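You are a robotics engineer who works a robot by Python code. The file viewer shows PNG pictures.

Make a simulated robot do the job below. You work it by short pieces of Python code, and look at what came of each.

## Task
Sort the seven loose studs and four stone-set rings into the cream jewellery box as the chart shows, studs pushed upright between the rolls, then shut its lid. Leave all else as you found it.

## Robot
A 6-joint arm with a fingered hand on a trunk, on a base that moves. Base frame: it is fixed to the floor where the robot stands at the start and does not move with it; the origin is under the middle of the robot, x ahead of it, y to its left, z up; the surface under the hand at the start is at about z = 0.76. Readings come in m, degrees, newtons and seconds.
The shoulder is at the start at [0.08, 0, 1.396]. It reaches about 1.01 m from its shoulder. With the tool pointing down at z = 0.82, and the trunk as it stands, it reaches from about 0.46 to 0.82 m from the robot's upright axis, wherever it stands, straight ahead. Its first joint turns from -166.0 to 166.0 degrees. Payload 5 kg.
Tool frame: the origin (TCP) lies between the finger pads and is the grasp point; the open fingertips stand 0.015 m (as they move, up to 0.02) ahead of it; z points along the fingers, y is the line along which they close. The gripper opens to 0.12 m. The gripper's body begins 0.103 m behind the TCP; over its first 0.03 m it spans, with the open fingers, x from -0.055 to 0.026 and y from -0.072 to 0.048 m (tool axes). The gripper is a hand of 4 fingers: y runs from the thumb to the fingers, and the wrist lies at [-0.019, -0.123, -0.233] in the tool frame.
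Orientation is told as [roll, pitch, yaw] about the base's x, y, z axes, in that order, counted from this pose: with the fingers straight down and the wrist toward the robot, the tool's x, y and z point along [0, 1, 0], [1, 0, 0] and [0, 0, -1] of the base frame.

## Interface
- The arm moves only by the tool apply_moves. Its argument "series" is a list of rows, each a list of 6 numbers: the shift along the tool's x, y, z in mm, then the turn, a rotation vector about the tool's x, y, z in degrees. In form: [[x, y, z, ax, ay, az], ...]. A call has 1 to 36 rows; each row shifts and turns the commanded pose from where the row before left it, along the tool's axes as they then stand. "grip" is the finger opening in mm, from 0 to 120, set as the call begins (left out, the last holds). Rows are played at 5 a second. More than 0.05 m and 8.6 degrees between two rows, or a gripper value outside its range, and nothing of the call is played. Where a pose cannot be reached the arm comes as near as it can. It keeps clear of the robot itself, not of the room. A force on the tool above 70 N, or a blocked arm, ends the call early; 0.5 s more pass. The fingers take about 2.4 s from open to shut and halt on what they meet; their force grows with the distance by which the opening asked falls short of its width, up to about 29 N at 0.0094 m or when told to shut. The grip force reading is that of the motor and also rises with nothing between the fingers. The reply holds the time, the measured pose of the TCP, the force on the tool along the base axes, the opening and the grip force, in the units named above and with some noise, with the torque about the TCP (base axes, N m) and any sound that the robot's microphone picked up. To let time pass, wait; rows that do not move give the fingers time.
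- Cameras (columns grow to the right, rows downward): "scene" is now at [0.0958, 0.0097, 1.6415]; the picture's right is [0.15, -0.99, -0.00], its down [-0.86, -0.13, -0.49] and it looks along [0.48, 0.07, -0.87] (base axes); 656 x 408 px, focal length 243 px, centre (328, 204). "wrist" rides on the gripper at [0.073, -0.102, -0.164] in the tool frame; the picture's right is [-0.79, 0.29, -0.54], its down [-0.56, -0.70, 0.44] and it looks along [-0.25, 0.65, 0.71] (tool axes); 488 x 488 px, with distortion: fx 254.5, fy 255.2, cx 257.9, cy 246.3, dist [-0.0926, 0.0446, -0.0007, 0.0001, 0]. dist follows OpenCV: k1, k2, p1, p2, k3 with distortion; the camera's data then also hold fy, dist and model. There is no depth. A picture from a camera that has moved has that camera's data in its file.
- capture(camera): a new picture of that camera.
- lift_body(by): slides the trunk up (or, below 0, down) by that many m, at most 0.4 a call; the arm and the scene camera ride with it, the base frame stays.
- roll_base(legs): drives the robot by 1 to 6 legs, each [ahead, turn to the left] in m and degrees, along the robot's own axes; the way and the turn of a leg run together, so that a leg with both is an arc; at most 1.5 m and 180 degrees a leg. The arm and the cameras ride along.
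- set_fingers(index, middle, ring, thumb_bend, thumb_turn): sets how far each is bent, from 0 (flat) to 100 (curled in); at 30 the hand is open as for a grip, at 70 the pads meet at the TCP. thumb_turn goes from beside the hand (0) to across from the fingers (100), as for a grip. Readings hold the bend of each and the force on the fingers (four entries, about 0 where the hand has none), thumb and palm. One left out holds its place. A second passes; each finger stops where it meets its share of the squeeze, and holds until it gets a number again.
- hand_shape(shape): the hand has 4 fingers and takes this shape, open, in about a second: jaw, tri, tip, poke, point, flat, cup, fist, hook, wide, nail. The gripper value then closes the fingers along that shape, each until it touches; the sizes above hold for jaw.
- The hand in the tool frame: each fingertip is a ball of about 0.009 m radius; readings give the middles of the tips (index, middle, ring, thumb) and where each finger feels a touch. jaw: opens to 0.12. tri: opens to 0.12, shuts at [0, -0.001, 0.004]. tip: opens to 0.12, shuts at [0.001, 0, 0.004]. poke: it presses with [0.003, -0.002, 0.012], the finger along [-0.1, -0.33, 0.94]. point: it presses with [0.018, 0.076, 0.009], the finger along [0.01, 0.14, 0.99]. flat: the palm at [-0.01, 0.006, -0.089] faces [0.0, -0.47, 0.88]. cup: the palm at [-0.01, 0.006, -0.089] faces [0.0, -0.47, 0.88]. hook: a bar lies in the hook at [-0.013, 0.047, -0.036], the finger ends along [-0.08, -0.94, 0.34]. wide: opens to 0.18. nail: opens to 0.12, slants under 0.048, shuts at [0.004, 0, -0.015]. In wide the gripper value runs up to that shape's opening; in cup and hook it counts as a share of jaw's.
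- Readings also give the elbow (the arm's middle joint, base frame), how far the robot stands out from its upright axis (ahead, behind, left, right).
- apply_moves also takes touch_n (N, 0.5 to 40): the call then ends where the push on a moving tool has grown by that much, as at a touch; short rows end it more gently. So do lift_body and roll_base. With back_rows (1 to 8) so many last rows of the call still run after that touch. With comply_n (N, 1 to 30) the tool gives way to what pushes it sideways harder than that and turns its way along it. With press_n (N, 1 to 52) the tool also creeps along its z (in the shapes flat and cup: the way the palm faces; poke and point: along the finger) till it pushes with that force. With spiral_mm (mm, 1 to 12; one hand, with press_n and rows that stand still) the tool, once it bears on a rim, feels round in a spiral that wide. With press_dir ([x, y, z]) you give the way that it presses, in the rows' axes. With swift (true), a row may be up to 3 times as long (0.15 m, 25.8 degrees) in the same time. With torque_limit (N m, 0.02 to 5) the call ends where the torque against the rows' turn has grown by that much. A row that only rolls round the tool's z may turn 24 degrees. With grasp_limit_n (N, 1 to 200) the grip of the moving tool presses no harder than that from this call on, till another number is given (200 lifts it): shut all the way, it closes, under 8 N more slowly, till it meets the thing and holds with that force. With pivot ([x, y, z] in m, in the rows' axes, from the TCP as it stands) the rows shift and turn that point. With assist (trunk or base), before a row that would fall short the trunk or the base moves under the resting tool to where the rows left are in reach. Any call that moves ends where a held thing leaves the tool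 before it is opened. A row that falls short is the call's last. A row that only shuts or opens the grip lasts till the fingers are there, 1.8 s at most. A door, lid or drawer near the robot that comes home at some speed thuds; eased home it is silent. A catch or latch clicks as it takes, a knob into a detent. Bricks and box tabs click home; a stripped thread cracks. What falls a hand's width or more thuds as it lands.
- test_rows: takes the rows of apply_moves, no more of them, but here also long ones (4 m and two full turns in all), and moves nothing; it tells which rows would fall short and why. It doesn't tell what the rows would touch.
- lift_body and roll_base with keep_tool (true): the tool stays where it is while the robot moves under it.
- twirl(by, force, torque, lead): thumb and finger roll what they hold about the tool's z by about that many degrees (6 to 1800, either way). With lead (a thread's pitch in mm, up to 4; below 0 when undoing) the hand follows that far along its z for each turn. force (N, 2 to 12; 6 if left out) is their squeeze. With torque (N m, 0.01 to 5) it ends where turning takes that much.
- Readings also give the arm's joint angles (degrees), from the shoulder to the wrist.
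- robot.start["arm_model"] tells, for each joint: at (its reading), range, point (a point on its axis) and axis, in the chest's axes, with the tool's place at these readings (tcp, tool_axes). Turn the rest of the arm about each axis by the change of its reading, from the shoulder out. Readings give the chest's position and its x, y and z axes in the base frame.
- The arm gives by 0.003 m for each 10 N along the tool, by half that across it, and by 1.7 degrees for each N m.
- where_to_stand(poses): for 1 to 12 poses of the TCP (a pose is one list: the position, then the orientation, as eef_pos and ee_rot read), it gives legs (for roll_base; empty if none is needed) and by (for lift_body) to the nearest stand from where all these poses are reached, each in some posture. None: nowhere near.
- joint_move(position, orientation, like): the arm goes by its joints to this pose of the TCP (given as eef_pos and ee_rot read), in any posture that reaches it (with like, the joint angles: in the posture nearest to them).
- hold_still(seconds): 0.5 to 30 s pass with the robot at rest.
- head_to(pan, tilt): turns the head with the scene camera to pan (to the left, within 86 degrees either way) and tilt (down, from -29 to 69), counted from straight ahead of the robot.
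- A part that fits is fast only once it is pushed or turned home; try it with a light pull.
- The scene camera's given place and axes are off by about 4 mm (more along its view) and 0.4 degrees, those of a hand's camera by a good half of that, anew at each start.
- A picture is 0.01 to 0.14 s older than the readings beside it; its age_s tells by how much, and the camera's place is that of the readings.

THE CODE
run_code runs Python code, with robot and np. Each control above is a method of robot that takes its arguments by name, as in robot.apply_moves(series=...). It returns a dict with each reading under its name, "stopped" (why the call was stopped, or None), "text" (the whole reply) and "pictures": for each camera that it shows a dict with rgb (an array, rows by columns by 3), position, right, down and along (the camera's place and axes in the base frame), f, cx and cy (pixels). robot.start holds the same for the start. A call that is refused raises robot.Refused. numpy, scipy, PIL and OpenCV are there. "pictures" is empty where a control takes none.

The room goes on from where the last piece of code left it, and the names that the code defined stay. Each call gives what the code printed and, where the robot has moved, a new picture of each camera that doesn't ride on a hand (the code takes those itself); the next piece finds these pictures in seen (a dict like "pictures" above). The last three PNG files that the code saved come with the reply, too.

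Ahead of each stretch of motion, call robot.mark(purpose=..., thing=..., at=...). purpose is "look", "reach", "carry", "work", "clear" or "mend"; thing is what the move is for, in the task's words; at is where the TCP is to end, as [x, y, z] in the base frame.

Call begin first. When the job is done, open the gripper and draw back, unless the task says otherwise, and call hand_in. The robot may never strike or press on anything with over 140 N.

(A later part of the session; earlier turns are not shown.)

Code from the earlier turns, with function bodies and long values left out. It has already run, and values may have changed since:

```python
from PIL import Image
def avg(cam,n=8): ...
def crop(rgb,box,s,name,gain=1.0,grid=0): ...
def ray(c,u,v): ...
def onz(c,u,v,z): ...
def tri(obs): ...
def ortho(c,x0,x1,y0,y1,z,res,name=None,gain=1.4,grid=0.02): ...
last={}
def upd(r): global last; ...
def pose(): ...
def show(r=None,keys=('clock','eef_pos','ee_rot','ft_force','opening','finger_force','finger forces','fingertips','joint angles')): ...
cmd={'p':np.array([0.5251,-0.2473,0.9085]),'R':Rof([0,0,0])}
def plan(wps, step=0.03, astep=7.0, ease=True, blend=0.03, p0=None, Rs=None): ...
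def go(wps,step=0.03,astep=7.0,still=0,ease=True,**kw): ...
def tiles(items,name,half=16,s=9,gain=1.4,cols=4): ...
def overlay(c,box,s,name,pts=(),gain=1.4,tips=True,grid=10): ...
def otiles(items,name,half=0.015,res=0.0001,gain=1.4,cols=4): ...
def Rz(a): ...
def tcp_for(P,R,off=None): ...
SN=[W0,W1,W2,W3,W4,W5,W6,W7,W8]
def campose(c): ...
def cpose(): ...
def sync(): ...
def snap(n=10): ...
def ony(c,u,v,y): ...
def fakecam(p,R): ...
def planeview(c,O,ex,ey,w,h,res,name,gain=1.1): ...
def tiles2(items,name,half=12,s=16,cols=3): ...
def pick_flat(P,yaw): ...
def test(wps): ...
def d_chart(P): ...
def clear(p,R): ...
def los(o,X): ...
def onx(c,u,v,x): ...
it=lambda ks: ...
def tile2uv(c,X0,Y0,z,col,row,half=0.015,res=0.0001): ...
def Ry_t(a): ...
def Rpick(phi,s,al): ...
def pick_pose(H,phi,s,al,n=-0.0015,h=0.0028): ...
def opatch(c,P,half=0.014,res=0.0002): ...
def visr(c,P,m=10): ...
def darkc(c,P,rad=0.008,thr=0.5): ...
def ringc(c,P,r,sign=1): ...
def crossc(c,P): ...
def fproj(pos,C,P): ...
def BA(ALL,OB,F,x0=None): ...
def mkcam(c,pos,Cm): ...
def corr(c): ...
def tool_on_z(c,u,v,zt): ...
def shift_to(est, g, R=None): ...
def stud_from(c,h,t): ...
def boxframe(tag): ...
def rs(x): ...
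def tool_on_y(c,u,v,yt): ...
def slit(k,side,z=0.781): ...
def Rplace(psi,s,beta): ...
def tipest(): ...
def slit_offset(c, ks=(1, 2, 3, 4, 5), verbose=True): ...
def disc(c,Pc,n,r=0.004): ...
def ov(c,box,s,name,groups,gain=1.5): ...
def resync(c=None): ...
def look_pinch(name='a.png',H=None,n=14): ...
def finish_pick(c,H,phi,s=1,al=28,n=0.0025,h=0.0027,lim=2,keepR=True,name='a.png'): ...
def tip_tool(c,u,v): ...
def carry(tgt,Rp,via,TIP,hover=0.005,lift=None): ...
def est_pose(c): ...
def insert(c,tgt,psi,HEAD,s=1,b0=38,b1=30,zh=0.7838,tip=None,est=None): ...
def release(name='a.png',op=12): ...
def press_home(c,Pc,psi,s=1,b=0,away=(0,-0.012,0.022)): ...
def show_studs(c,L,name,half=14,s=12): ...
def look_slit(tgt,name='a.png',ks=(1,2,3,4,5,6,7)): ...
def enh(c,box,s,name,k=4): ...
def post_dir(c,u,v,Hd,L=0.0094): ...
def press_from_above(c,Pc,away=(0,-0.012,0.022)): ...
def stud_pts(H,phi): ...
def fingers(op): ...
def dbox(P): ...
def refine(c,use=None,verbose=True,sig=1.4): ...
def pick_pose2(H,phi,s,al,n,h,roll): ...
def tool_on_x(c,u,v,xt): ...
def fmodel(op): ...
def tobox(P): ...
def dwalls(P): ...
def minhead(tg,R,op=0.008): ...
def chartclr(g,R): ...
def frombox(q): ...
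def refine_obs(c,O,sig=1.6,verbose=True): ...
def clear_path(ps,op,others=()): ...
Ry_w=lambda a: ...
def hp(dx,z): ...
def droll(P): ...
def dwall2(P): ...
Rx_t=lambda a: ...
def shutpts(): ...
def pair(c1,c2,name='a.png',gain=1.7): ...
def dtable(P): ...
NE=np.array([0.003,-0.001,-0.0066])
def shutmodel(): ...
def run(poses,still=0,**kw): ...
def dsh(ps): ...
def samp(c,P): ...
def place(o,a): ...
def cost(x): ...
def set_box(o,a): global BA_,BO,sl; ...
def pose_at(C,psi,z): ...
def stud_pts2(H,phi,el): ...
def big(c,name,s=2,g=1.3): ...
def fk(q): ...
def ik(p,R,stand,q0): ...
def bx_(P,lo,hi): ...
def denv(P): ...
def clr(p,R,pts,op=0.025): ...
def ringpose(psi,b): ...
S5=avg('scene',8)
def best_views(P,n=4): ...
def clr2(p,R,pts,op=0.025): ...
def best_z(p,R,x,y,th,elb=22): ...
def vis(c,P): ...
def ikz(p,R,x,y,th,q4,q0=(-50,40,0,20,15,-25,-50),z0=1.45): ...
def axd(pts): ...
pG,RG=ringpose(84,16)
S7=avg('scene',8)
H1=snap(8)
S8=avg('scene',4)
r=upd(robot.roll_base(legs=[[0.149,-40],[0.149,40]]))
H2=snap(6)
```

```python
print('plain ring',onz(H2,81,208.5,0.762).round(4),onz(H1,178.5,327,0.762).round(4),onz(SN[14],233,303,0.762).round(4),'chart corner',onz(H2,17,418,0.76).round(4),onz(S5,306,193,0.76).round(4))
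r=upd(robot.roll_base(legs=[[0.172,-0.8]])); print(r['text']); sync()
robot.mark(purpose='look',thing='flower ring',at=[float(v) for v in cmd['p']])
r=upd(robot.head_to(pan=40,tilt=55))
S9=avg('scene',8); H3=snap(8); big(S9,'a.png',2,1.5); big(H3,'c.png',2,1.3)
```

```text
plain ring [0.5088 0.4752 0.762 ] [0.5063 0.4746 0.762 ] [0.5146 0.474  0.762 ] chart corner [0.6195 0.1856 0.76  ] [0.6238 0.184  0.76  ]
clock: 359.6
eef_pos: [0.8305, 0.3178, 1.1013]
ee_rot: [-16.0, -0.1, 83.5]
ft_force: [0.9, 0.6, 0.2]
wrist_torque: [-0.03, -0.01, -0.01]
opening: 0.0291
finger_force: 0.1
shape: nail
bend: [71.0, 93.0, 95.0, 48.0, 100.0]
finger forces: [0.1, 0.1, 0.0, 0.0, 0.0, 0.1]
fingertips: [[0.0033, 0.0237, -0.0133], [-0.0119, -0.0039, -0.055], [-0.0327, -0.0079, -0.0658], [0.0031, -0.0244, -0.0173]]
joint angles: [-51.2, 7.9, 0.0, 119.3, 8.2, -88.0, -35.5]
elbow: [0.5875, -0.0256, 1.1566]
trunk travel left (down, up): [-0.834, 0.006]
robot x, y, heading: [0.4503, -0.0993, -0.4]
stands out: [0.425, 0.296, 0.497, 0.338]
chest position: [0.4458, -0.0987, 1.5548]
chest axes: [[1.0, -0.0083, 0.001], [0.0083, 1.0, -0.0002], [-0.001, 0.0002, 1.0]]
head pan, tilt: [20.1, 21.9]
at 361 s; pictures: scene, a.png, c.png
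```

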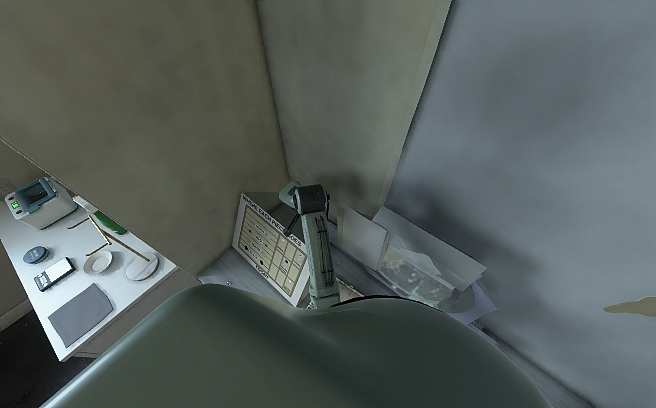

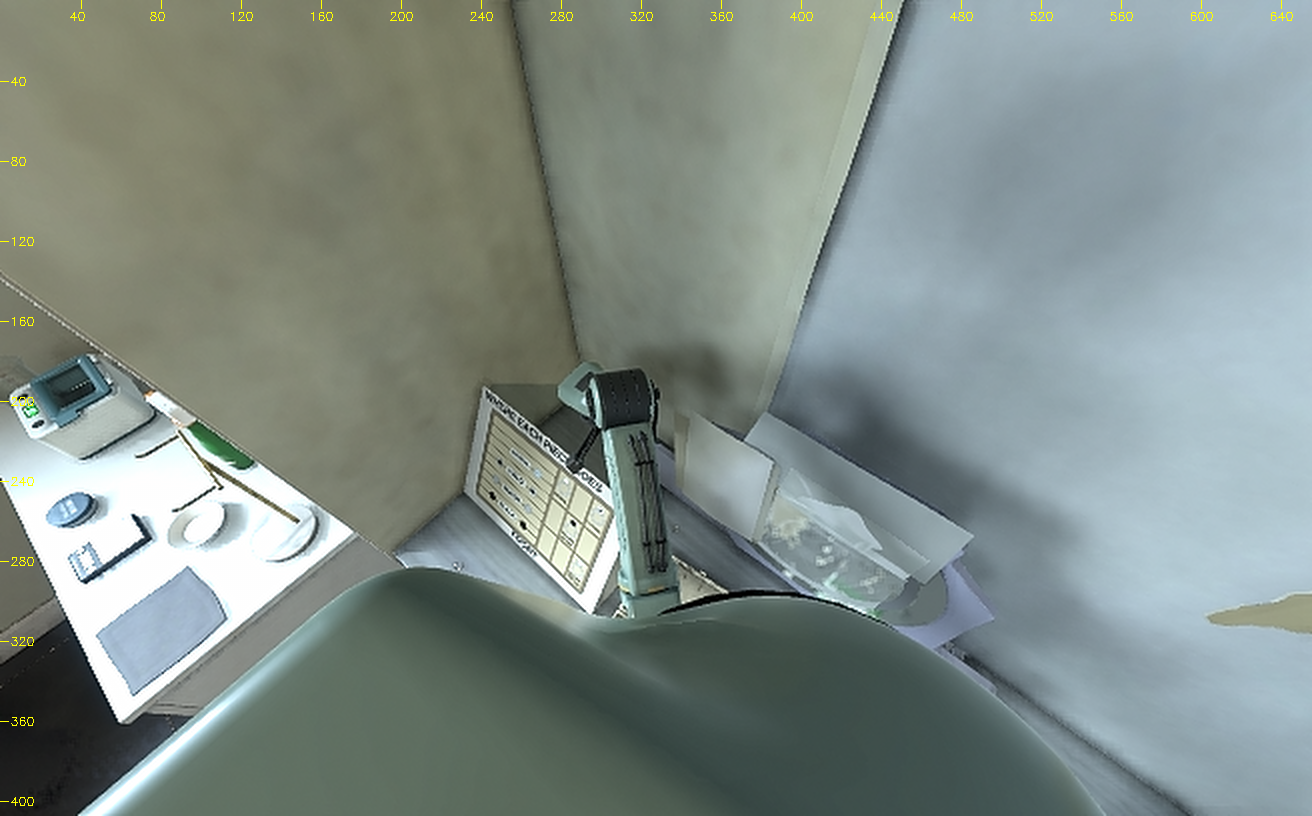

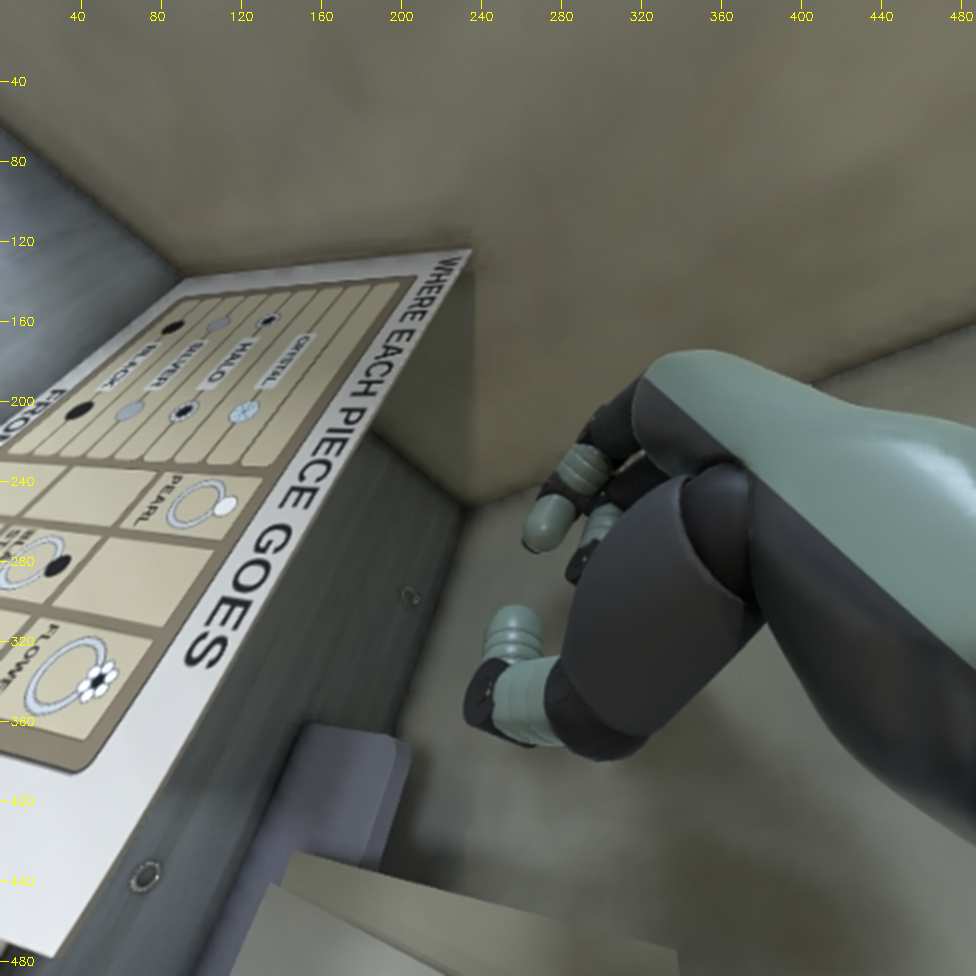

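```python
print('chart TR',tri([(H3,27,479),(S5,309.3,121),(S7,311.7,150.3),(S8,348.5,340.5)]))
print('chart TL',tri([(H3,235.5,124.5),(S5,200.5,108.3),(S9,241.5,193.5),(S7,216,139)]))
print('panel A',tri([(H3,135,442),(S5,313.5,57.3),(S9,345.5,206),(S7,315.5,98.5)]))
print('panel B',tri([(H3,146,426),(S5,305.5,67),(S9,337,209),(S7,308,105)]))
print('foot top',tri([(H3,203,371),(S7,299.5,138),(SN[24],193,57)]))
print('wall base',[onz(H3,u,v,0.76).round(4) for u,v in [(233,256),(216,310),(198,366)]],'ring',onz(H3,205,297.5,0.762).round(4))
crop(S9['rgb'],(270,170,400,320),7,'a.png',1.6,10); crop(H3['rgb'],(170,240,260,380),7,'b.png',2.2,10)
```

```text
chart TR (array([0.7708, 0.1825, 1.0229]), [array([1.8, 1.3]), array([-0.8, -0.4]), array([-0.5,  0.1]), array([1.1, 0.8])])
chart TL (array([0.771 , 0.5957, 1.0273]), [array([-1.4,  0.2]), array([-1. , -0.3]), array([ 0.1, -0. ]), array([ 0.6, -0.2])])
panel A (array([0.8135, 0.1759, 1.2172]), [array([1189.5, 2690.2]), array([-4.8,  2.6]), array([-17. ,  12.4]), array([-3.6,  6. ])])
panel B (array([0.8151, 0.1968, 1.1882]), [array([202.6, 199.9]), array([-2.6,  1.4]), array([-13.6,  10.3]), array([-1.2,  5.3])])
foot top (array([0.9445, 0.2837, 0.9083]), [array([-1.3,  3.4]), array([-0.6, -0.6]), array([-2.3, -0.1])])
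wall base [array([1.0293, 0.6068, 0.76  ]), array([1.0334, 0.449 , 0.76  ]), array([1.0354, 0.3208, 0.76  ])] ring [0.992  0.4598 0.762 ]
at 361 s; pictures: a.png, b.png
```

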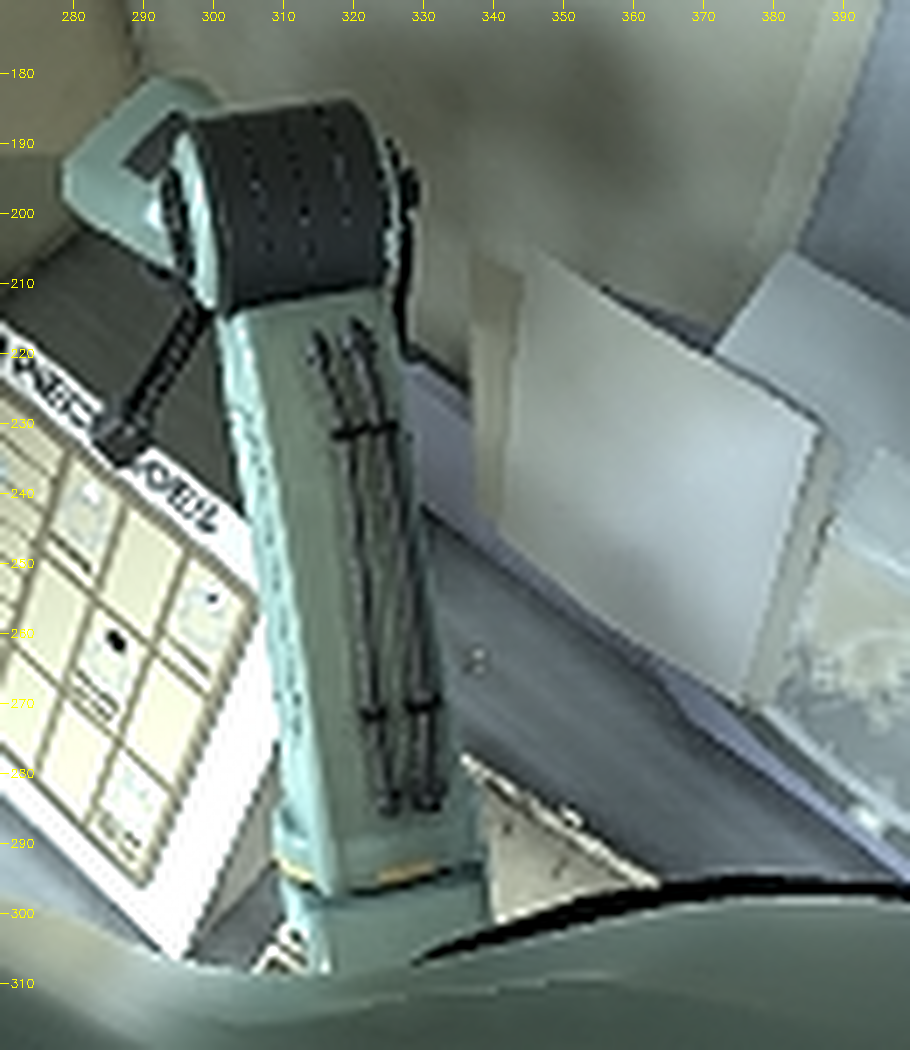

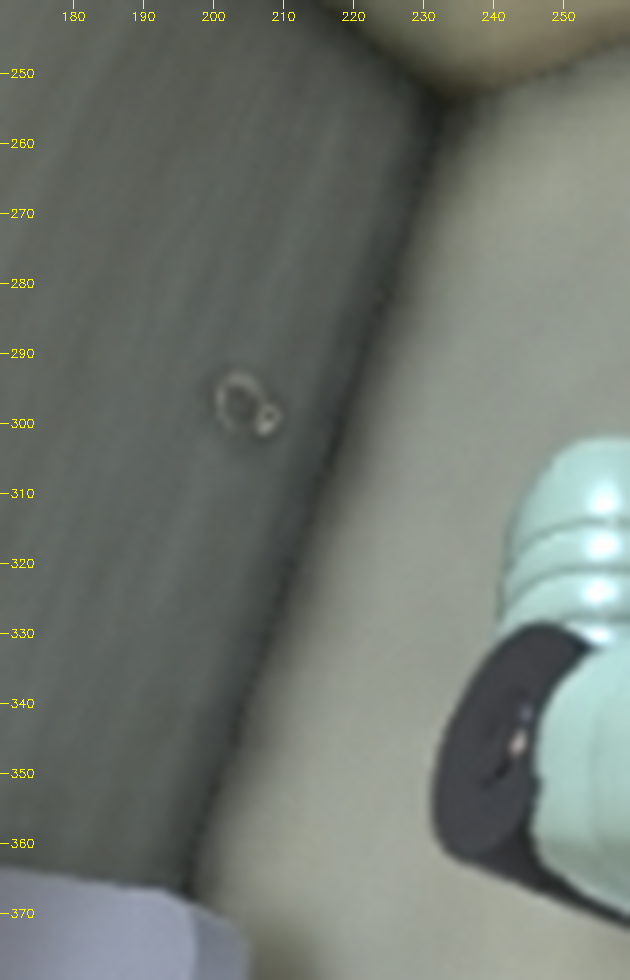

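```python
print('top A',tri([(S5,313.5,57.3),(S9,345.5,206),(S7,315.5,98.5),(S8,359,287)]))
print('top B',tri([(S5,305.5,67),(S9,337,206),(S7,308,105),(H3,338,475)]))
print('bot A',tri([(H3,135,442),(S5,316,127),(S9,341,245)]))
print('bot B',tri([(H3,146,426),(S9,338,242),(SN[24],207,132)]))
for i in range(3):
    r=robot.capture(camera='scene'); print(r.get('chest position'),r.get('robot x, y, heading'),r.get('eef_pos'))
q=np.array(last['joint angles']); a,Ra,pts=fk(q); print(a@Rz(-0.4).T+last['chest position'],cmd['p'],last['elbow'],pts[3]@Rz(-0.4).T+last['chest position'])
print(onz(H3,203.7,297,0.763),onz(H3,207.5,299.3,0.766))
```

```text
top A (array([0.9047, 0.1817, 1.173 ]), [array([-0.5,  0.1]), array([-0.1, -0.2]), array([-0.2, -0. ]), array([0.8, 0.2])])
top B (array([0.9085, 0.2152, 1.1368]), [array([-1.1, -0.6]), array([ 0.5, -0.1]), array([-0.3, -0.2]), array([-4.7,  6.9])])
bot A (array([0.9123, 0.1876, 0.861 ]), [array([ 1.4, -0. ]), array([-0.2, -0. ]), array([0. , 0.5])])
bot B (array([0.9155, 0.2053, 0.8653]), [array([0.5, 1. ]), array([0.3, 0.1]), array([-2., -1.])])
None None None
None None None
None None None
[0.8311 0.3186 1.1024] [0.8307 0.3177 1.1032] [0.5868, -0.0256, 1.1548] [ 0.5866 -0.0268  1.1569]
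[0.9877 0.4586 0.763 ] [0.9975 0.4574 0.766 ]
at 361 s; pictures: none, as the robot has not moved
```

```python
def denv(P):
    a=np.array([0.622,0.76]); b=np.array([0.774,1.026]); q=P[:,[0,2]]-a; s=np.clip(q@(b-a)/((b-a)@(b-a)),0,1); dch=np.hypot(np.linalg.norm(q-s[:,None]*(b-a),axis=1),np.maximum(0.18-P[:,1],0))
    return dict(chart=dch,stand=bx_(P,[0.72,0.255,0.76],[0.80,0.53,0.9]),panel=np.minimum.reduce([bx_(P,[0.906,-0.4,0.85],[0.96,0.216,1.145]),bx_(P,[0.904,-0.4,0.85],[0.96,0.187,1.18]),bx_(P,[0.92,-0.4,0.84],[0.96,0.11,1.4])]),foot=bx_(P,[0.938,-0.5,0.76],[0.965,0.297,0.916]),wall=1.034-P[:,0],left=0.60-P[:,1])
RING=np.array([0.988,0.457,0.762]); ST=(0.446,-0.099,-0.4)
for psi,b in ((76,18),(80,17),(80,19),(84,16),(84,18),(88,16)):
    p,R=ringpose(psi,b); o=[]
    for q4 in (12,18,24):
        q,z,e,pts=ikz(p,R,*ST,q4); o.append((round(float(z),4),axd(pts)[0],axd(pts)[2]))
    print(psi,b,clr2(p,R,pts)[1]['wall'],o)
pG,RG=ringpose(82,17)
q,zG,e,pts=ikz(pG,RG,*ST,16); dz=1.555-zG; print(zG,dz)
hov=pG+[-0.012,0,dz+0.012]
wps=[([0.945,0.44,1.08],RG),([0.965,0.452,1.0],RG),(hov,RG)]
q=np.array(last['joint angles'])
for p,R in plan(wps,0.03):
    q,e,pts=ik(p,R,(*ST,1.555),q); a_,h=clr2(p,R,pts,0.03); print(p.round(3),round(e,1),q[[0,1,3,5]].round(0),'arm',a_['chart'],a_['panel'],'hand',h['chart'],h['panel'],h['foot'],h['wall'],h['left'])
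print(test(wps)); print(test(wps+[(pG+[0,0,dz],RG)]))
```

```text
76 18 2 [(1.4458, 64, 83), (1.4441, 55, 83), (1.439, 44, 83)]
80 17 3 [(1.4425, 69, 73), (1.4407, 60, 73), (1.4356, 49, 73)]
80 19 4 [(1.446, 65, 79), (1.4443, 56, 79), (1.4393, 46, 79)]
84 16 4 [(1.4372, 75, 63), (1.4355, 64, 64), (1.4303, 53, 63)]
84 18 5 [(1.4418, 71, 69), (1.4401, 61, 69), (1.435, 50, 69)]
88 16 5 [(1.433, 78, 57), (1.4312, 67, 57), (1.426, 54, 57)]
1.4403692251442366 0.11463077485576334
[0.84  0.327 1.101] 0.0 [-51.   9. 117. -87.] arm 176 128 hand 96 90 217 157 204
[0.856 0.344 1.098] 0.0 [-51.  12. 113. -86.] arm 165 127 hand 103 89 208 141 187
[0.876 0.366 1.094] 0.0 [-51.  15. 107. -83.] arm 153 122 hand 114 93 201 121 166
[0.896 0.387 1.09 ] 0.0 [-51.  19. 101. -81.] arm 145 110 hand 127 103 198 101 144
[0.916 0.409 1.086] 0.0 [-51.  22.  95. -78.] arm 141 101 hand 140 119 197 81 123
[0.935 0.43  1.081] 0.0 [-51.  26.  88. -75.] arm 140 94 hand 154 138 197 61 102
[0.949 0.442 1.064] 0.0 [-51.  28.  82. -70.] arm 136 84 hand 153 139 186 48 89
[0.956 0.447 1.036] 0.0 [-50.  28.  77. -65.] arm 127 73 hand 128 126 164 40 85
[0.963 0.451 1.008] 0.0 [-50.  29.  71. -60.] arm 119 64 hand 105 117 144 34 81
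[0.968 0.453 0.979] 0.0 [-50.  30.  65. -55.] arm 111 55 hand 82 111 125 29 78
[0.972 0.454 0.949] 0.0 [-50.  31.  58. -49.] arm 105 43 hand 63 110 110 25 77
[0.976 0.456 0.92 ] 0.0 [-49.  33.  49. -43.] arm 100 36 hand 51 111 100 21 76
[0.979 0.457 0.896] 0.0 [-49.  35.  41. -37.] arm 97 33 hand 49 112 93 17 75
[0.981 0.457 0.883] 0.0 [-49.  37.  34. -33.] arm 95 32 hand 50 113 90 16 74
every row is in reach
fingertips at the last pose, as now bent (base frame): [[0.977, 0.483, 0.894], [0.977, 0.455, 0.938], [0.993, 0.448, 0.955], [0.97, 0.434, 0.897]]
every row is in reach
fingertips at the last pose, as now bent (base frame): [[0.989, 0.483, 0.882], [0.989, 0.455, 0.926], [1.005, 0.448, 0.943], [0.982, 0.434, 0.886]]
at 361 s; pictures: scene
```

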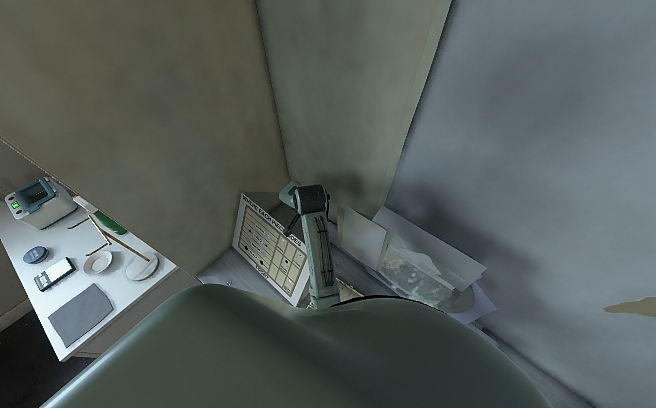

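```python
robot.mark(purpose='reach',thing='flower ring',at=[float(v) for v in pG])
hov=pG+[-0.018,0,dz+0.012]
r=go([([0.943,0.44,1.08],RG),([0.962,0.452,1.0],RG),(hov,RG)],step=0.025,still=1); show(); print(r['chest position'],r['elbow'])
S10=avg('scene',8); H4=snap(10)
crop(S10['rgb'],(260,170,400,320),6,'a.png',1.6,10); overlay(H4,(0,0,488,488),2,'b.png',[RING,[1.034,0.457,0.76]],1.5,grid=40)
```

```text
stopped: None {'clock': 364.9, 'eef_pos': [0.9738, 0.4577, 0.8821], 'ee_rot': [-16.7, -0.2, 82.0], 'ft_force': [-0.6, -0.2, 0.2], 'opening': 0.0291, 'finger_force': 0.1, 'finger forces': [0.1, 0.0, 0.0, 0.0, 0.0, 0.1], 'fingertips': [[0.0033, 0.0237, -0.0133], [-0.0119, -0.0039, -0.055], [-0.0327, -0.0079, -0.0658], [0.0031, -0.0244, -0.0173]], 'joint angles': [-49.6, 36.3, 0.0, 36.3, 14.1, -33.7, -47.4]}
[0.4468, -0.0994, 1.5548] [0.705, 0.1087, 1.2503]
at 365 s; pictures: scene, a.png, b.png
```

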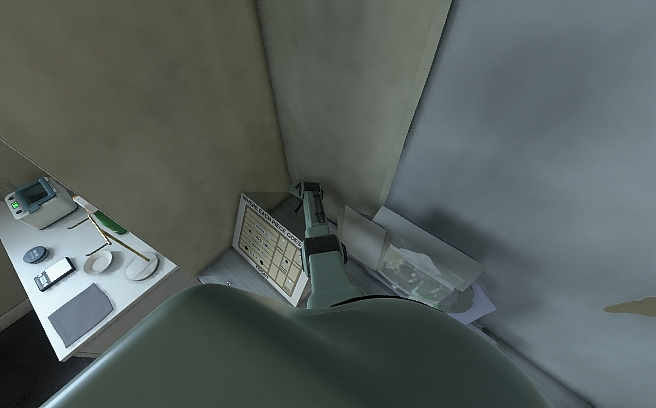

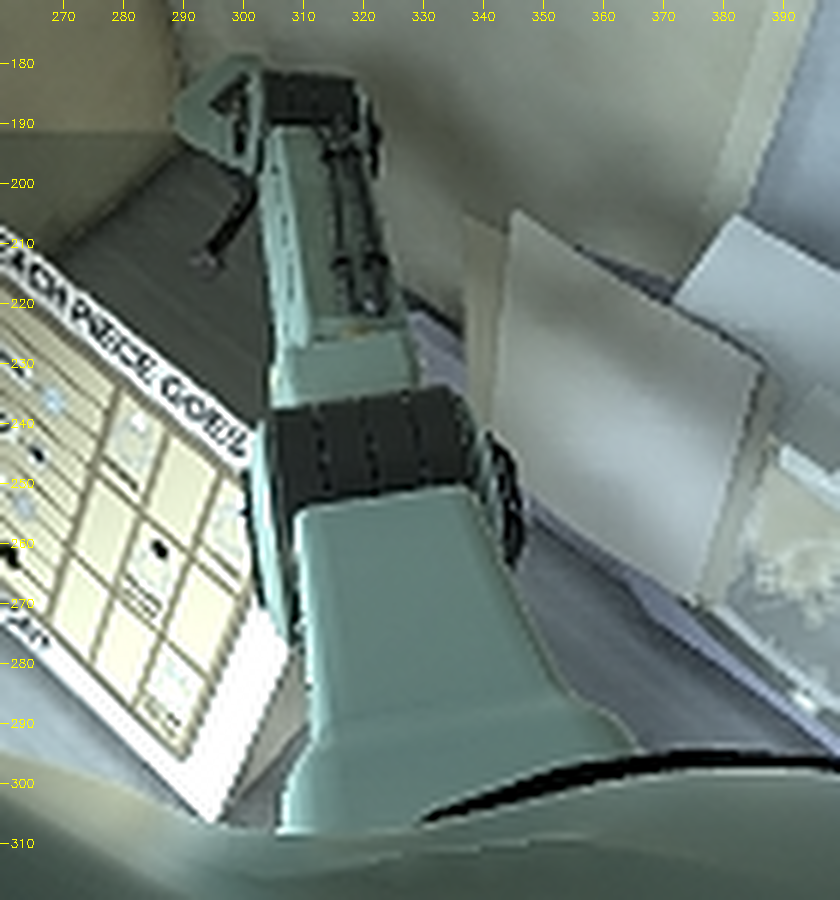

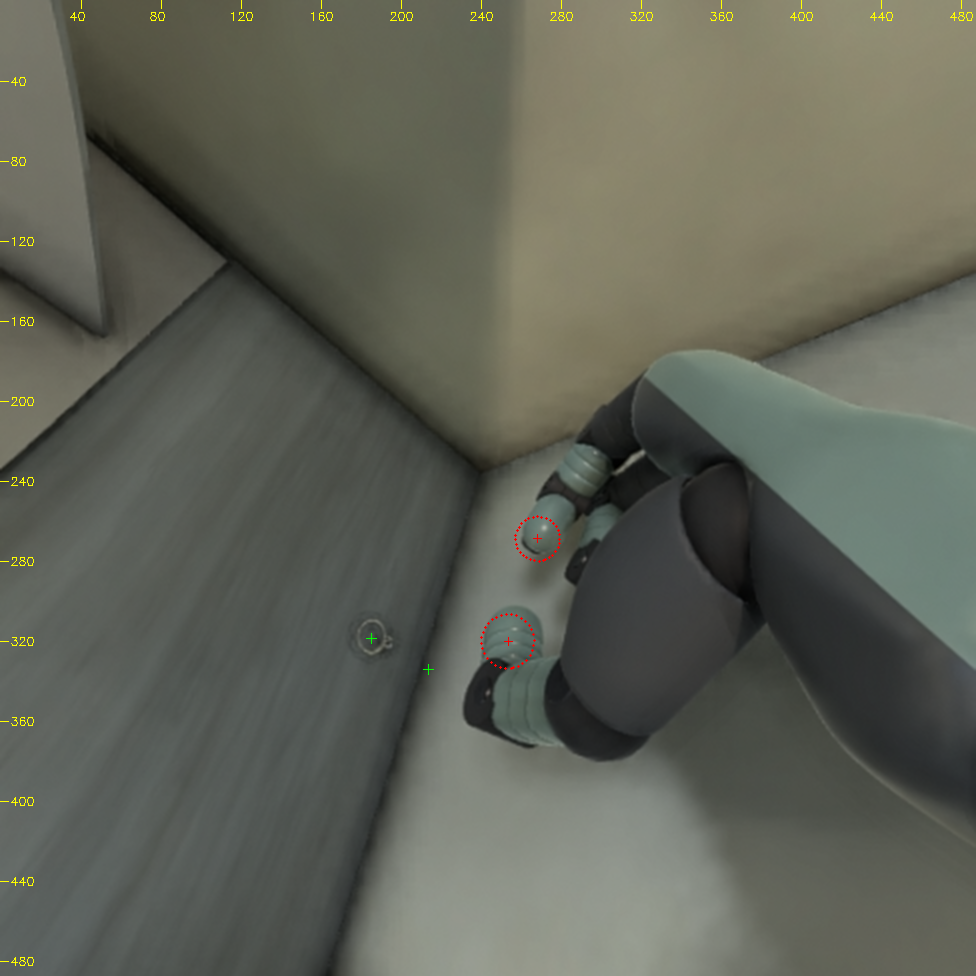

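```python
a=ortho(H4,0.96,1.05,0.41,0.50,0.762,0.00012,None,2.4,0.01); crop(H4['rgb'],(165,295,225,345),15,'t.png',2.4,10)
Image.fromarray(a).save('a.png')
# wall corner line: fit (x,y) from rays
def vline(obs):
    A=[];b=[]
    for c,u,v in obs:
        d=ray(c,u,v); n=np.array([-d[1],d[0]]); n/=np.linalg.norm(n); A.append(n); b.append(n@np.array(c['position'])[:2])
    A=np.array(A);b=np.array(b); x=np.linalg.lstsq(A,b,rcond=None)[0]; return x,(A@x-b)
print(vline([(H4,243,234),(H4,284,219),(H4,385,180),(H4,484,137),(H3,236,254),(H3,268,243),(H3,408,192),(H3,486,163),(S9,256,0),(S9,287,170),(S8,265,0),(S8,286,310),(S7,197,0),(S7,248,138)]))
print([onz(H4,u,v,0.76).round(4) for u,v in [(240,235),(215,320),(195,380),(163,485)]])
```

```text
(array([1.0304, 0.6092]), array([-0.0029, -0.0003,  0.0018, -0.0007, -0.0015,  0.0005,  0.0014,  0.001 ,  0.005 , -0.0034,  0.0082, -0.0096,  0.0059, -0.0054]))
[array([1.0282, 0.6117, 0.76  ]), array([1.0302, 0.4735, 0.76  ]), array([1.0279, 0.402 , 0.76  ]), array([1.0284, 0.3129, 0.76  ])]
at 365 s; pictures: t.png, a.png
```

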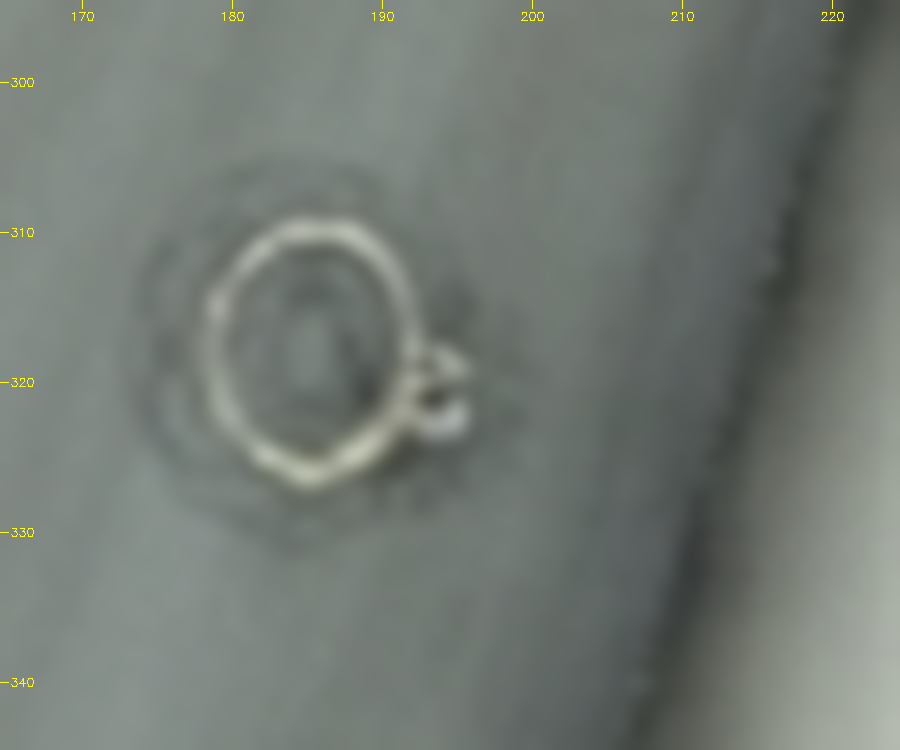

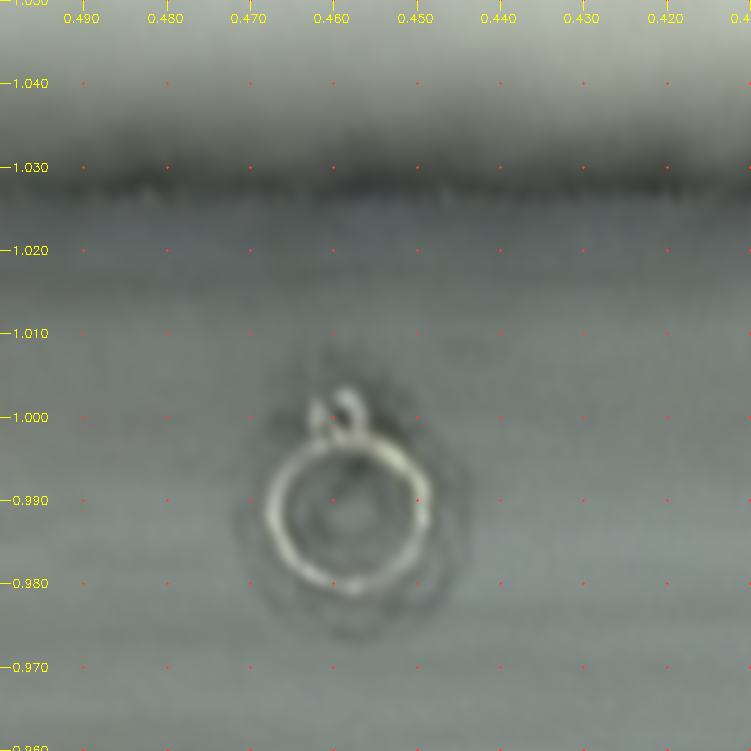

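```python
_d0=denv
def denv(P):
    d=_d0(P); d['wall']=1.029-P[:,0]; return d
RING=np.array([0.9885,0.458,0.762]); IB=np.array([0.0033,0.0237,-0.0133])
def hookpose(x,y,psi,b,z=0.7695):
    R=Rplace(psi,1,b); return np.array([x,y,z])-R@IB,R
def rep(p,R,q4s=(14,18,22,26)):
    o=[]
    for q4 in q4s:
        q,z,e,pts=ikz(p,R,*ST,q4); o.append((round(float(z),4),axd(pts)[0],axd(pts)[2]))
    h=clr2(p,R,pts,0.03)[1]; return o,{k:h[k] for k in ('stand','foot','wall','chart')}
for psi,b in ((82,20),(82,24),(88,20),(88,24),(94,24),(94,20)):
    print('hook',psi,b,rep(*hookpose(0.986,0.459,psi,b)))
for x in (0.955,0.945,0.935):
  for y in (0.46,0.445):
    for psi,b in ((82,0),(82,4),(72,0)):
        R=Rplace(psi,1,b); p=np.array([x,y,0.761])-R@NE; print('pinch',x,y,psi,b,rep(p,R,(18,22)))
```

```text
hook 82 20 ([(1.471, 65, 67), (1.4696, 59, 67), (1.4668, 53, 67), (1.4625, 46, 67)], {'stand': 27, 'foot': 22, 'wall': 4, 'chart': 111})
hook 82 24 ([(1.4763, 55, 77), (1.4749, 50, 77), (1.4721, 44, 77), (1.4679, 38, 77)], {'stand': 19, 'foot': 25, 'wall': 6, 'chart': 108})
hook 88 20 ([(1.4649, 72, 53), (1.4635, 65, 53), (1.4606, 58, 53), (1.4563, 51, 53)], {'stand': 39, 'foot': 17, 'wall': 4, 'chart': 122})
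hook 88 24 ([(1.4722, 63, 63), (1.4708, 57, 63), (1.468, 51, 63), (1.4638, 44, 63)], {'stand': 31, 'foot': 16, 'wall': 6, 'chart': 119})
hook 94 24 ([(1.4655, 70, 49), (1.4641, 63, 49), (1.4613, 56, 49), (1.457, 49, 49)], {'stand': 44, 'foot': 11, 'wall': 7, 'chart': 130})
hook 94 20 ([(1.4563, 77, 41), (1.4549, 70, 41), (1.4519, 63, 41), (1.4476, 55, 41)], {'stand': 52, 'foot': 13, 'wall': 4, 'chart': 133})
pinch 0.955 0.46 82 0 ([(1.4164, 71, 46), (1.4131, 62, 47)], {'stand': 48, 'foot': 36, 'wall': 8, 'chart': 112})
pinch 0.955 0.46 82 4 ([(1.4305, 69, 57), (1.4274, 61, 57)], {'stand': 36, 'foot': 39, 'wall': 14, 'chart': 105})
pinch 0.955 0.46 72 0 ([(1.4362, 67, 60), (1.4332, 59, 59)], {'stand': 34, 'foot': 36, 'wall': 5, 'chart': 100})
pinch 0.955 0.445 82 0 ([(1.4311, 74, 38), (1.428, 66, 38)], {'stand': 48, 'foot': 24, 'wall': 8, 'chart': 112})
pinch 0.955 0.445 82 4 ([(1.4449, 72, 48), (1.4419, 64, 48)], {'stand': 36, 'foot': 26, 'wall': 14, 'chart': 105})
pinch 0.955 0.445 72 0 ([(1.4503, 70, 51), (1.4474, 62, 51)], {'stand': 34, 'foot': 23, 'wall': 5, 'chart': 100})
pinch 0.945 0.46 82 0 ([(1.4262, 69, 52), (1.4231, 61, 52)], {'stand': 38, 'foot': 36, 'wall': 18, 'chart': 103})
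pinch 0.945 0.46 82 4 ([(1.4398, 67, 63), (1.4367, 59, 63)], {'stand': 27, 'foot': 39, 'wall': 24, 'chart': 97})
pinch 0.945 0.46 72 0 ([(1.4452, 65, 65), (1.4422, 57, 66)], {'stand': 25, 'foot': 36, 'wall': 15, 'chart': 91})
pinch 0.945 0.445 82 0 ([(1.4406, 73, 44), (1.4376, 65, 44)], {'stand': 38, 'foot': 24, 'wall': 18, 'chart': 103})
pinch 0.945 0.445 82 4 ([(1.4539, 70, 54), (1.4509, 62, 54)], {'stand': 27, 'foot': 26, 'wall': 24, 'chart': 97})
pinch 0.945 0.445 72 0 ([(1.4591, 67, 57), (1.4562, 60, 57)], {'stand': 25, 'foot': 23, 'wall': 15, 'chart': 91})
pinch 0.935 0.46 82 0 ([(1.4357, 68, 58), (1.4326, 60, 58)], {'stand': 29, 'foot': 36, 'wall': 28, 'chart': 95})
pinch 0.935 0.46 82 4 ([(1.4486, 64, 69), (1.4457, 57, 69)], {'stand': 17, 'foot': 39, 'wall': 34, 'chart': 88})
pinch 0.935 0.46 72 0 ([(1.4538, 62, 72), (1.4509, 55, 72)], {'stand': 16, 'foot': 37, 'wall': 25, 'chart': 82})
pinch 0.935 0.445 82 0 ([(1.4498, 71, 49), (1.4468, 63, 49)], {'stand': 29, 'foot': 24, 'wall': 28, 'chart': 95})
pinch 0.935 0.445 82 4 ([(1.4625, 67, 60), (1.4596, 60, 60)], {'stand': 17, 'foot': 26, 'wall': 34, 'chart': 88})
pinch 0.935 0.445 72 0 ([(1.4674, 64, 63), (1.4646, 58, 63)], {'stand': 16, 'foot': 24, 'wall': 25, 'chart': 82})
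at 365 s; pictures: none, as the robot has not moved
```

```python
P=onz(H4,52,168,0.764); print(P.round(3),[ony(H4,u,v,P[1]).round(3) for u,v in [(46,90),(40,45),(27,0)]])
P=onz(SN[24],56,175,0.764); print(P.round(3))
print([ony(SN[24],u,v,0.53).round(3) for u,v in [(55,160),(38,80),(19,15)]])
_d1=denv
def denv(P):
    d=_d1(P); a=np.array([0.803,0.76]); b=np.array([0.775,1.02]); q=P[:,[0,2]]-a; s=np.clip(q@(b-a)/((b-a)@(b-a)),0,1); d['stand']=np.hypot(np.linalg.norm(q-s[:,None]*(b-a),axis=1),np.maximum(0.25-P[:,1],0)); return d
for c in SN:
    if 0.006<c['open']<0.016: print(round(c['open'],4),c['tips'][[0,3]].tolist())
```

```text
[0.804 0.518 0.764] [array([0.784, 0.518, 0.843]), array([0.776, 0.518, 0.87 ]), array([0.769, 0.518, 0.887])]
[0.804 0.265 0.764]
[array([1.006, 0.53 , 0.532]), array([0.955, 0.53 , 0.705]), array([0.93 , 0.53 , 0.787])]
Traceback (most recent call last):
  File "code235", line 8, in <module>
    if 0.006<c['open']<0.016: print(round(c['open'],4),c['tips'][[0,3]].tolist())
             ~^^^^^^^^
KeyError: 'open'
at 365 s; pictures: none, as the robot has not moved
```

```python
print(sorted({(round(c['open'],3),tuple(c['tips'][0]),tuple(c['tips'][3])) for c in SN if 'open' in c and 0.006<c['open']<0.03})[::4])
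IB=np.array([0.0055,0.0135,-0.0155])
for a in ((0.986,0.459,84,22),(0.986,0.459,86,22),(0.965,0.459,80,13),(0.9425,0.459,74,3),(0.9425,0.459,78,3),(0.9425,0.459,76,5)):
    print('hook',a,rep(*hookpose(*a),(16,20,24)))
for psi,b in ((72,3),(70,2),(74,4),(68,2)):
    R=Rplace(psi,1,b); p=np.array([0.945,0.458,0.761])-R@NE; print('pinch',psi,b,rep(p,R,(16,20,24)))
```

```text
[(0.007, (np.float64(0.005), np.float64(0.0118), np.float64(-0.0143)), (np.float64(0.0032), np.float64(-0.0148), np.float64(-0.0174))), (0.009, (np.float64(0.0044), np.float64(0.0139), np.float64(-0.0156)), (np.float64(0.0021), np.float64(-0.0147), np.float64(-0.0165))), (0.01, (np.float64(0.0046), np.float64(0.0157), np.float64(-0.0137)), (np.float64(0.002), np.float64(-0.0148), np.float64(-0.0162))), (0.01, (np.float64(0.0056), np.float64(0.014), np.float64(-0.0153)), (np.float64(0.0033), np.float64(-0.0144), np.float64(-0.0164))), (0.012, (np.float64(0.0053), np.float64(0.0146), np.float64(-0.0155)), (np.float64(0.0036), np.float64(-0.0161), np.float64(-0.0168))), (0.013, (np.float64(0.005), np.float64(0.016), np.float64(-0.0145)), (np.float64(0.0025), np.float64(-0.016), np.float64(-0.0156))), (0.015, (np.float64(0.0052), np.float64(0.0164), np.float64(-0.0154)), (np.float64(0.0023), np.float64(-0.0181), np.float64(-0.017))), (0.017, (np.float64(0.0036), np.float64(0.0175), np.float64(-0.0143)), (np.float64(0.0025), np.float64(-0.0186), np.float64(-0.016))), (0.018, (np.float64(0.0038), np.float64(0.0191), np.float64(-0.0145)), (np.float64(0.0035), np.float64(-0.0192), np.float64(-0.0167))), (0.019, (np.float64(0.0034), np.float64(0.0192), np.float64(-0.0143)), (np.float64(0.0024), np.float64(-0.0196), np.float64(-0.0157))), (0.02, (np.float64(0.0036), np.float64(0.02), np.float64(-0.0141)), (np.float64(0.0031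), np.float64(-0.0203), np.float64(-0.0152))), (0.021, (np.float64(0.0043), np.float64(0.0186), np.float64(-0.0149)), (np.float64(0.0017), np.float64(-0.0214), np.float64(-0.0169))), (0.026, (np.float64(0.003), np.float64(0.0221), np.float64(-0.0143)), (np.float64(0.0024), np.float64(-0.0229), np.float64(-0.0159)))]
hook (0.986, 0.459, 84, 22) ([(1.459, 59, 70), (1.4568, 53, 70), (1.4532, 46, 70)], {'stand': 40, 'foot': 28, 'wall': 1, 'chart': 117})
hook (0.986, 0.459, 86, 22) ([(1.4575, 61, 66), (1.4553, 55, 66), (1.4517, 48, 66)], {'stand': 44, 'foot': 26, 'wall': 1, 'chart': 120})
hook (0.965, 0.459, 80, 13) ([(1.4632, 65, 68), (1.4611, 59, 68), (1.4574, 52, 68)], {'stand': 33, 'foot': 30, 'wall': 16, 'chart': 101})
hook (0.9425, 0.459, 74, 3) ([(1.4678, 67, 65), (1.4656, 61, 65), (1.462, 54, 65)], {'stand': 26, 'foot': 26, 'wall': 24, 'chart': 85})
hook (0.9425, 0.459, 78, 3) ([(1.4611, 70, 58), (1.4589, 64, 58), (1.4553, 57, 58)], {'stand': 32, 'foot': 25, 'wall': 24, 'chart': 91})
hook (0.9425, 0.459, 76, 5) ([(1.4694, 66, 67), (1.4672, 60, 67), (1.4636, 53, 67)], {'stand': 24, 'foot': 28, 'wall': 27, 'chart': 85})
pinch 72 3 ([(1.4551, 65, 73), (1.4529, 58, 73), (1.4492, 51, 73)], {'stand': 27, 'foot': 38, 'wall': 20, 'chart': 86})
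pinch 70 2 ([(1.4556, 65, 73), (1.4534, 58, 73), (1.4497, 51, 73)], {'stand': 27, 'foot': 38, 'wall': 18, 'chart': 86})
pinch 74 4 ([(1.4548, 65, 73), (1.4526, 59, 73), (1.4489, 52, 73)], {'stand': 27, 'foot': 39, 'wall': 22, 'chart': 87})
pinch 68 2 ([(1.458, 63, 77), (1.4558, 57, 77), (1.4522, 50, 77)], {'stand': 25, 'foot': 38, 'wall': 18, 'chart': 84})
at 365 s; pictures: none, as the robot has not moved
```

```python
pH,RH=hookpose(0.9835,0.459,87,24); print(rep(pH,RH,(16,18,20)))
q,zH,e,pts=ikz(pH,RH,*ST,19); print(zH)
robot.mark(purpose='reach',thing='flower ring',at=[float(v) for v in pH])
r=go([(pH+[0,0,1.555-zH],RH)],step=0.008,astep=2.5,still=1,grip=10,touch_n=3); show(); print(r['chest position'],cmd['p'],cpose()[0])
q=np.array(r['joint angles']); pts=fk(q)[2]@Rz(ST[2]).T+[ST[0],ST[1],zH]; print('at the bottom',axd(pts))
if r['stopped'] is None and axd(pts)[0]>50:
    r=upd(robot.lift_body(by=zH-1.555+0.025,touch_n=3)); show(); print(r['chest position']); sync()
S11=avg('scene',8); H5=snap(10)
crop(S11['rgb'],(260,150,400,320),5,'a.png',1.6,10); overlay(H5,(180,230,320,370),7,'b.png',[RING,[1.029,0.457,0.76]],1.8,grid=10)
```

```text
([(1.462, 57, 70), (1.4612, 54, 70), (1.4599, 51, 70)], {'stand': 39, 'foot': 25, 'wall': 5, 'chart': 118})
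1.4605761245473001
stopped: None {'clock': 367.1, 'eef_pos': [0.9962, 0.4461, 0.8506], 'ee_rot': [-23.9, -0.2, 86.9], 'ft_force': [0.5, 0.0, -0.6], 'opening': 0.0107, 'finger_force': 0.1, 'finger forces': [0.0, 0.0, 0.0, 0.0, 0.1, 0.0], 'fingertips': [[0.0053, 0.0157, -0.0152], [-0.0119, -0.0039, -0.055], [-0.0338, -0.0073, -0.0648], [0.0028, -0.0162, -0.017]], 'joint angles': [-48.4, 43.2, 0.0, 14.9, 26.2, -17.1, -69.3]}
[0.447, -0.0991, 1.5548] [0.9941 0.4449 0.852 ] [0.994  0.4452 0.8508]
at the bottom (58, np.float64(0.17), 71)
stopped: None {'clock': 371.9, 'eef_pos': [0.9948, 0.4472, 0.7814], 'ee_rot': [-23.7, -0.1, 86.9], 'ft_force': [0.6, 0.4, 0.3], 'opening': 0.0107, 'finger_force': 0.1, 'finger forces': [0.0, 0.0, 0.0, 0.0, 0.0, 0.1], 'fingertips': [[0.0053, 0.0157, -0.0152], [-0.0119, -0.0039, -0.055], [-0.0338, -0.0073, -0.0648], [0.0028, -0.0162, -0.017]], 'joint angles': [-48.5, 42.7, 0.0, 16.0, 25.3, -17.7, -68.3]}
[0.4482, -0.0996, 1.4847]
at 372 s; pictures: scene, a.png, b.png
```

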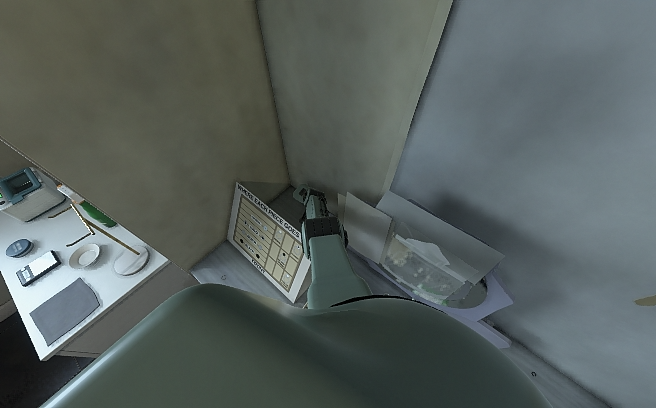

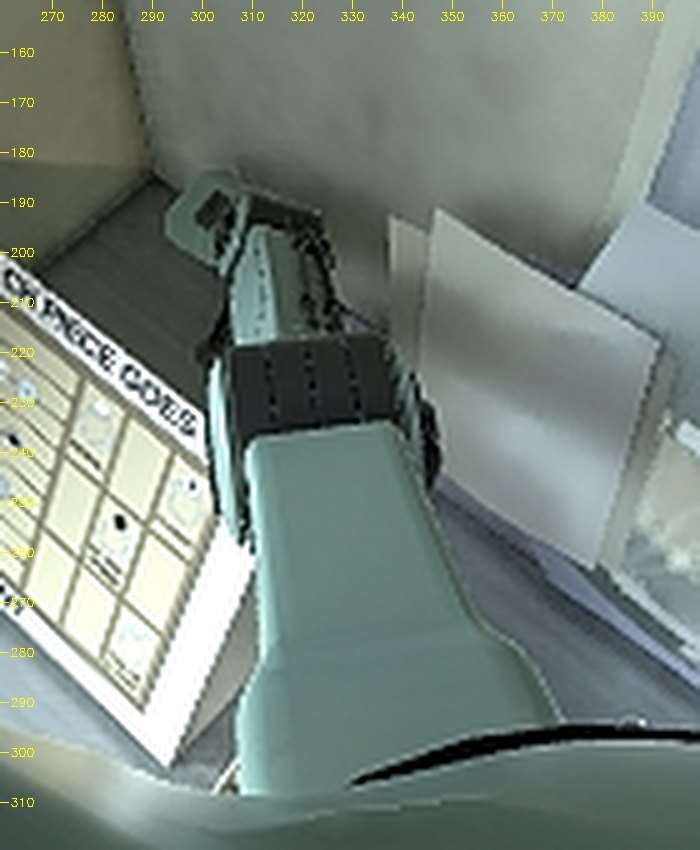

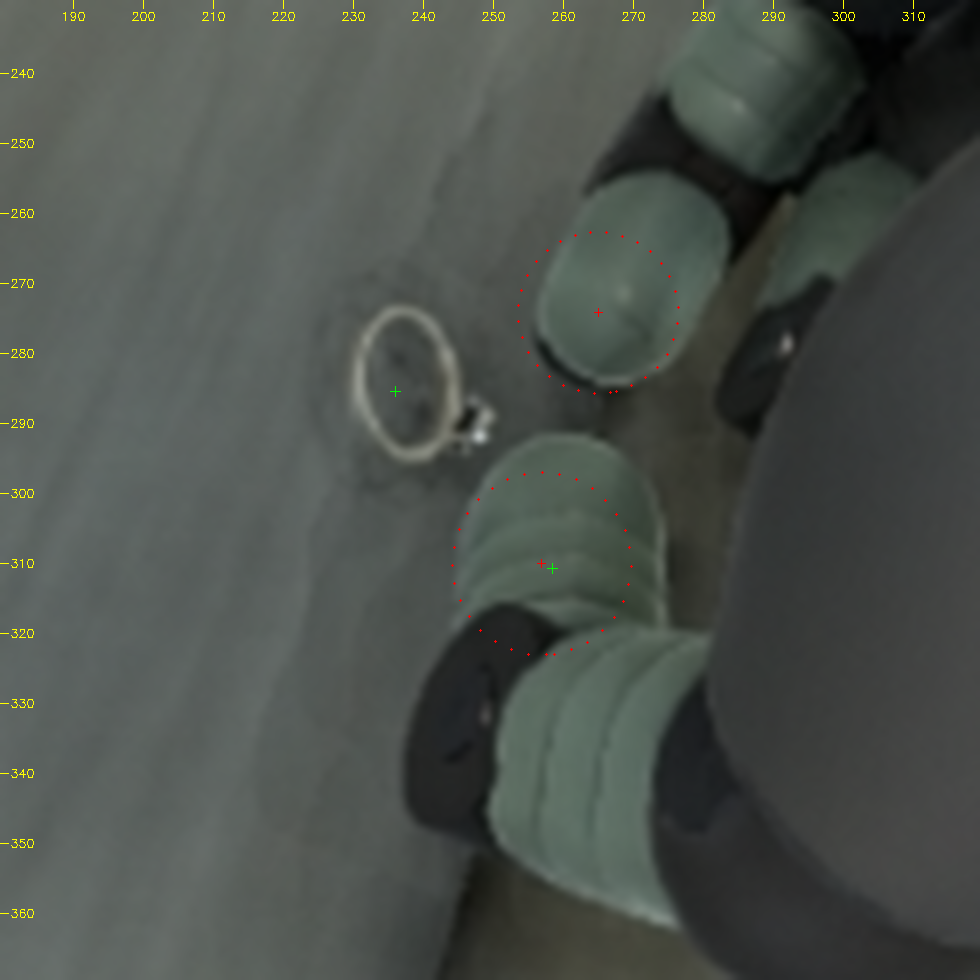

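```python
for c,u,v in ((H4,185.3,317.8),(H5,237.5,284.3)):
    print(onz(c,u,v,0.7625).round(4), onz(corr(c),u,v,0.7625).round(4))
print(tri([(H4,185.3,317.8),(H5,237.5,284.3)]),tri([(corr(H4),185.3,317.8),(corr(H5),237.5,284.3)]))
print('index',H5['tp']+H5['tR']@H5['tips'][0],'thumb',H5['tp']+H5['tR']@H5['tips'][3],H5['tp'],'knuckle',H5['tp']+H5['tR']@[-0.036,0.027,-0.039])
print('wall',[onz(corr(H5),u,v,0.76).round(4) for u,v in [(242,369),(247,350)]])
big(H5,'a.png',2,1.6)
```

```text
[0.9881 0.4577 0.7625] [0.988  0.4545 0.7625]
[0.9893 0.4596 0.7625] [0.9892 0.4564 0.7625]
(array([0.9857, 0.4565, 0.7664]), [array([-0.1, -0.1]), array([0.1, 0.2])]) (array([0.9856, 0.4533, 0.7665]), [array([-0.1, -0.1]), array([0.1, 0.2])])
index [0.984  0.462  0.7934] thumb [0.9838 0.43   0.7959] [0.9941 0.4458 0.7816] knuckle [1.0127 0.4716 0.8319]
wall [array([1.0301, 0.3993, 0.76  ]), array([1.0294, 0.4154, 0.76  ])]
at 372 s; pictures: a.png
```

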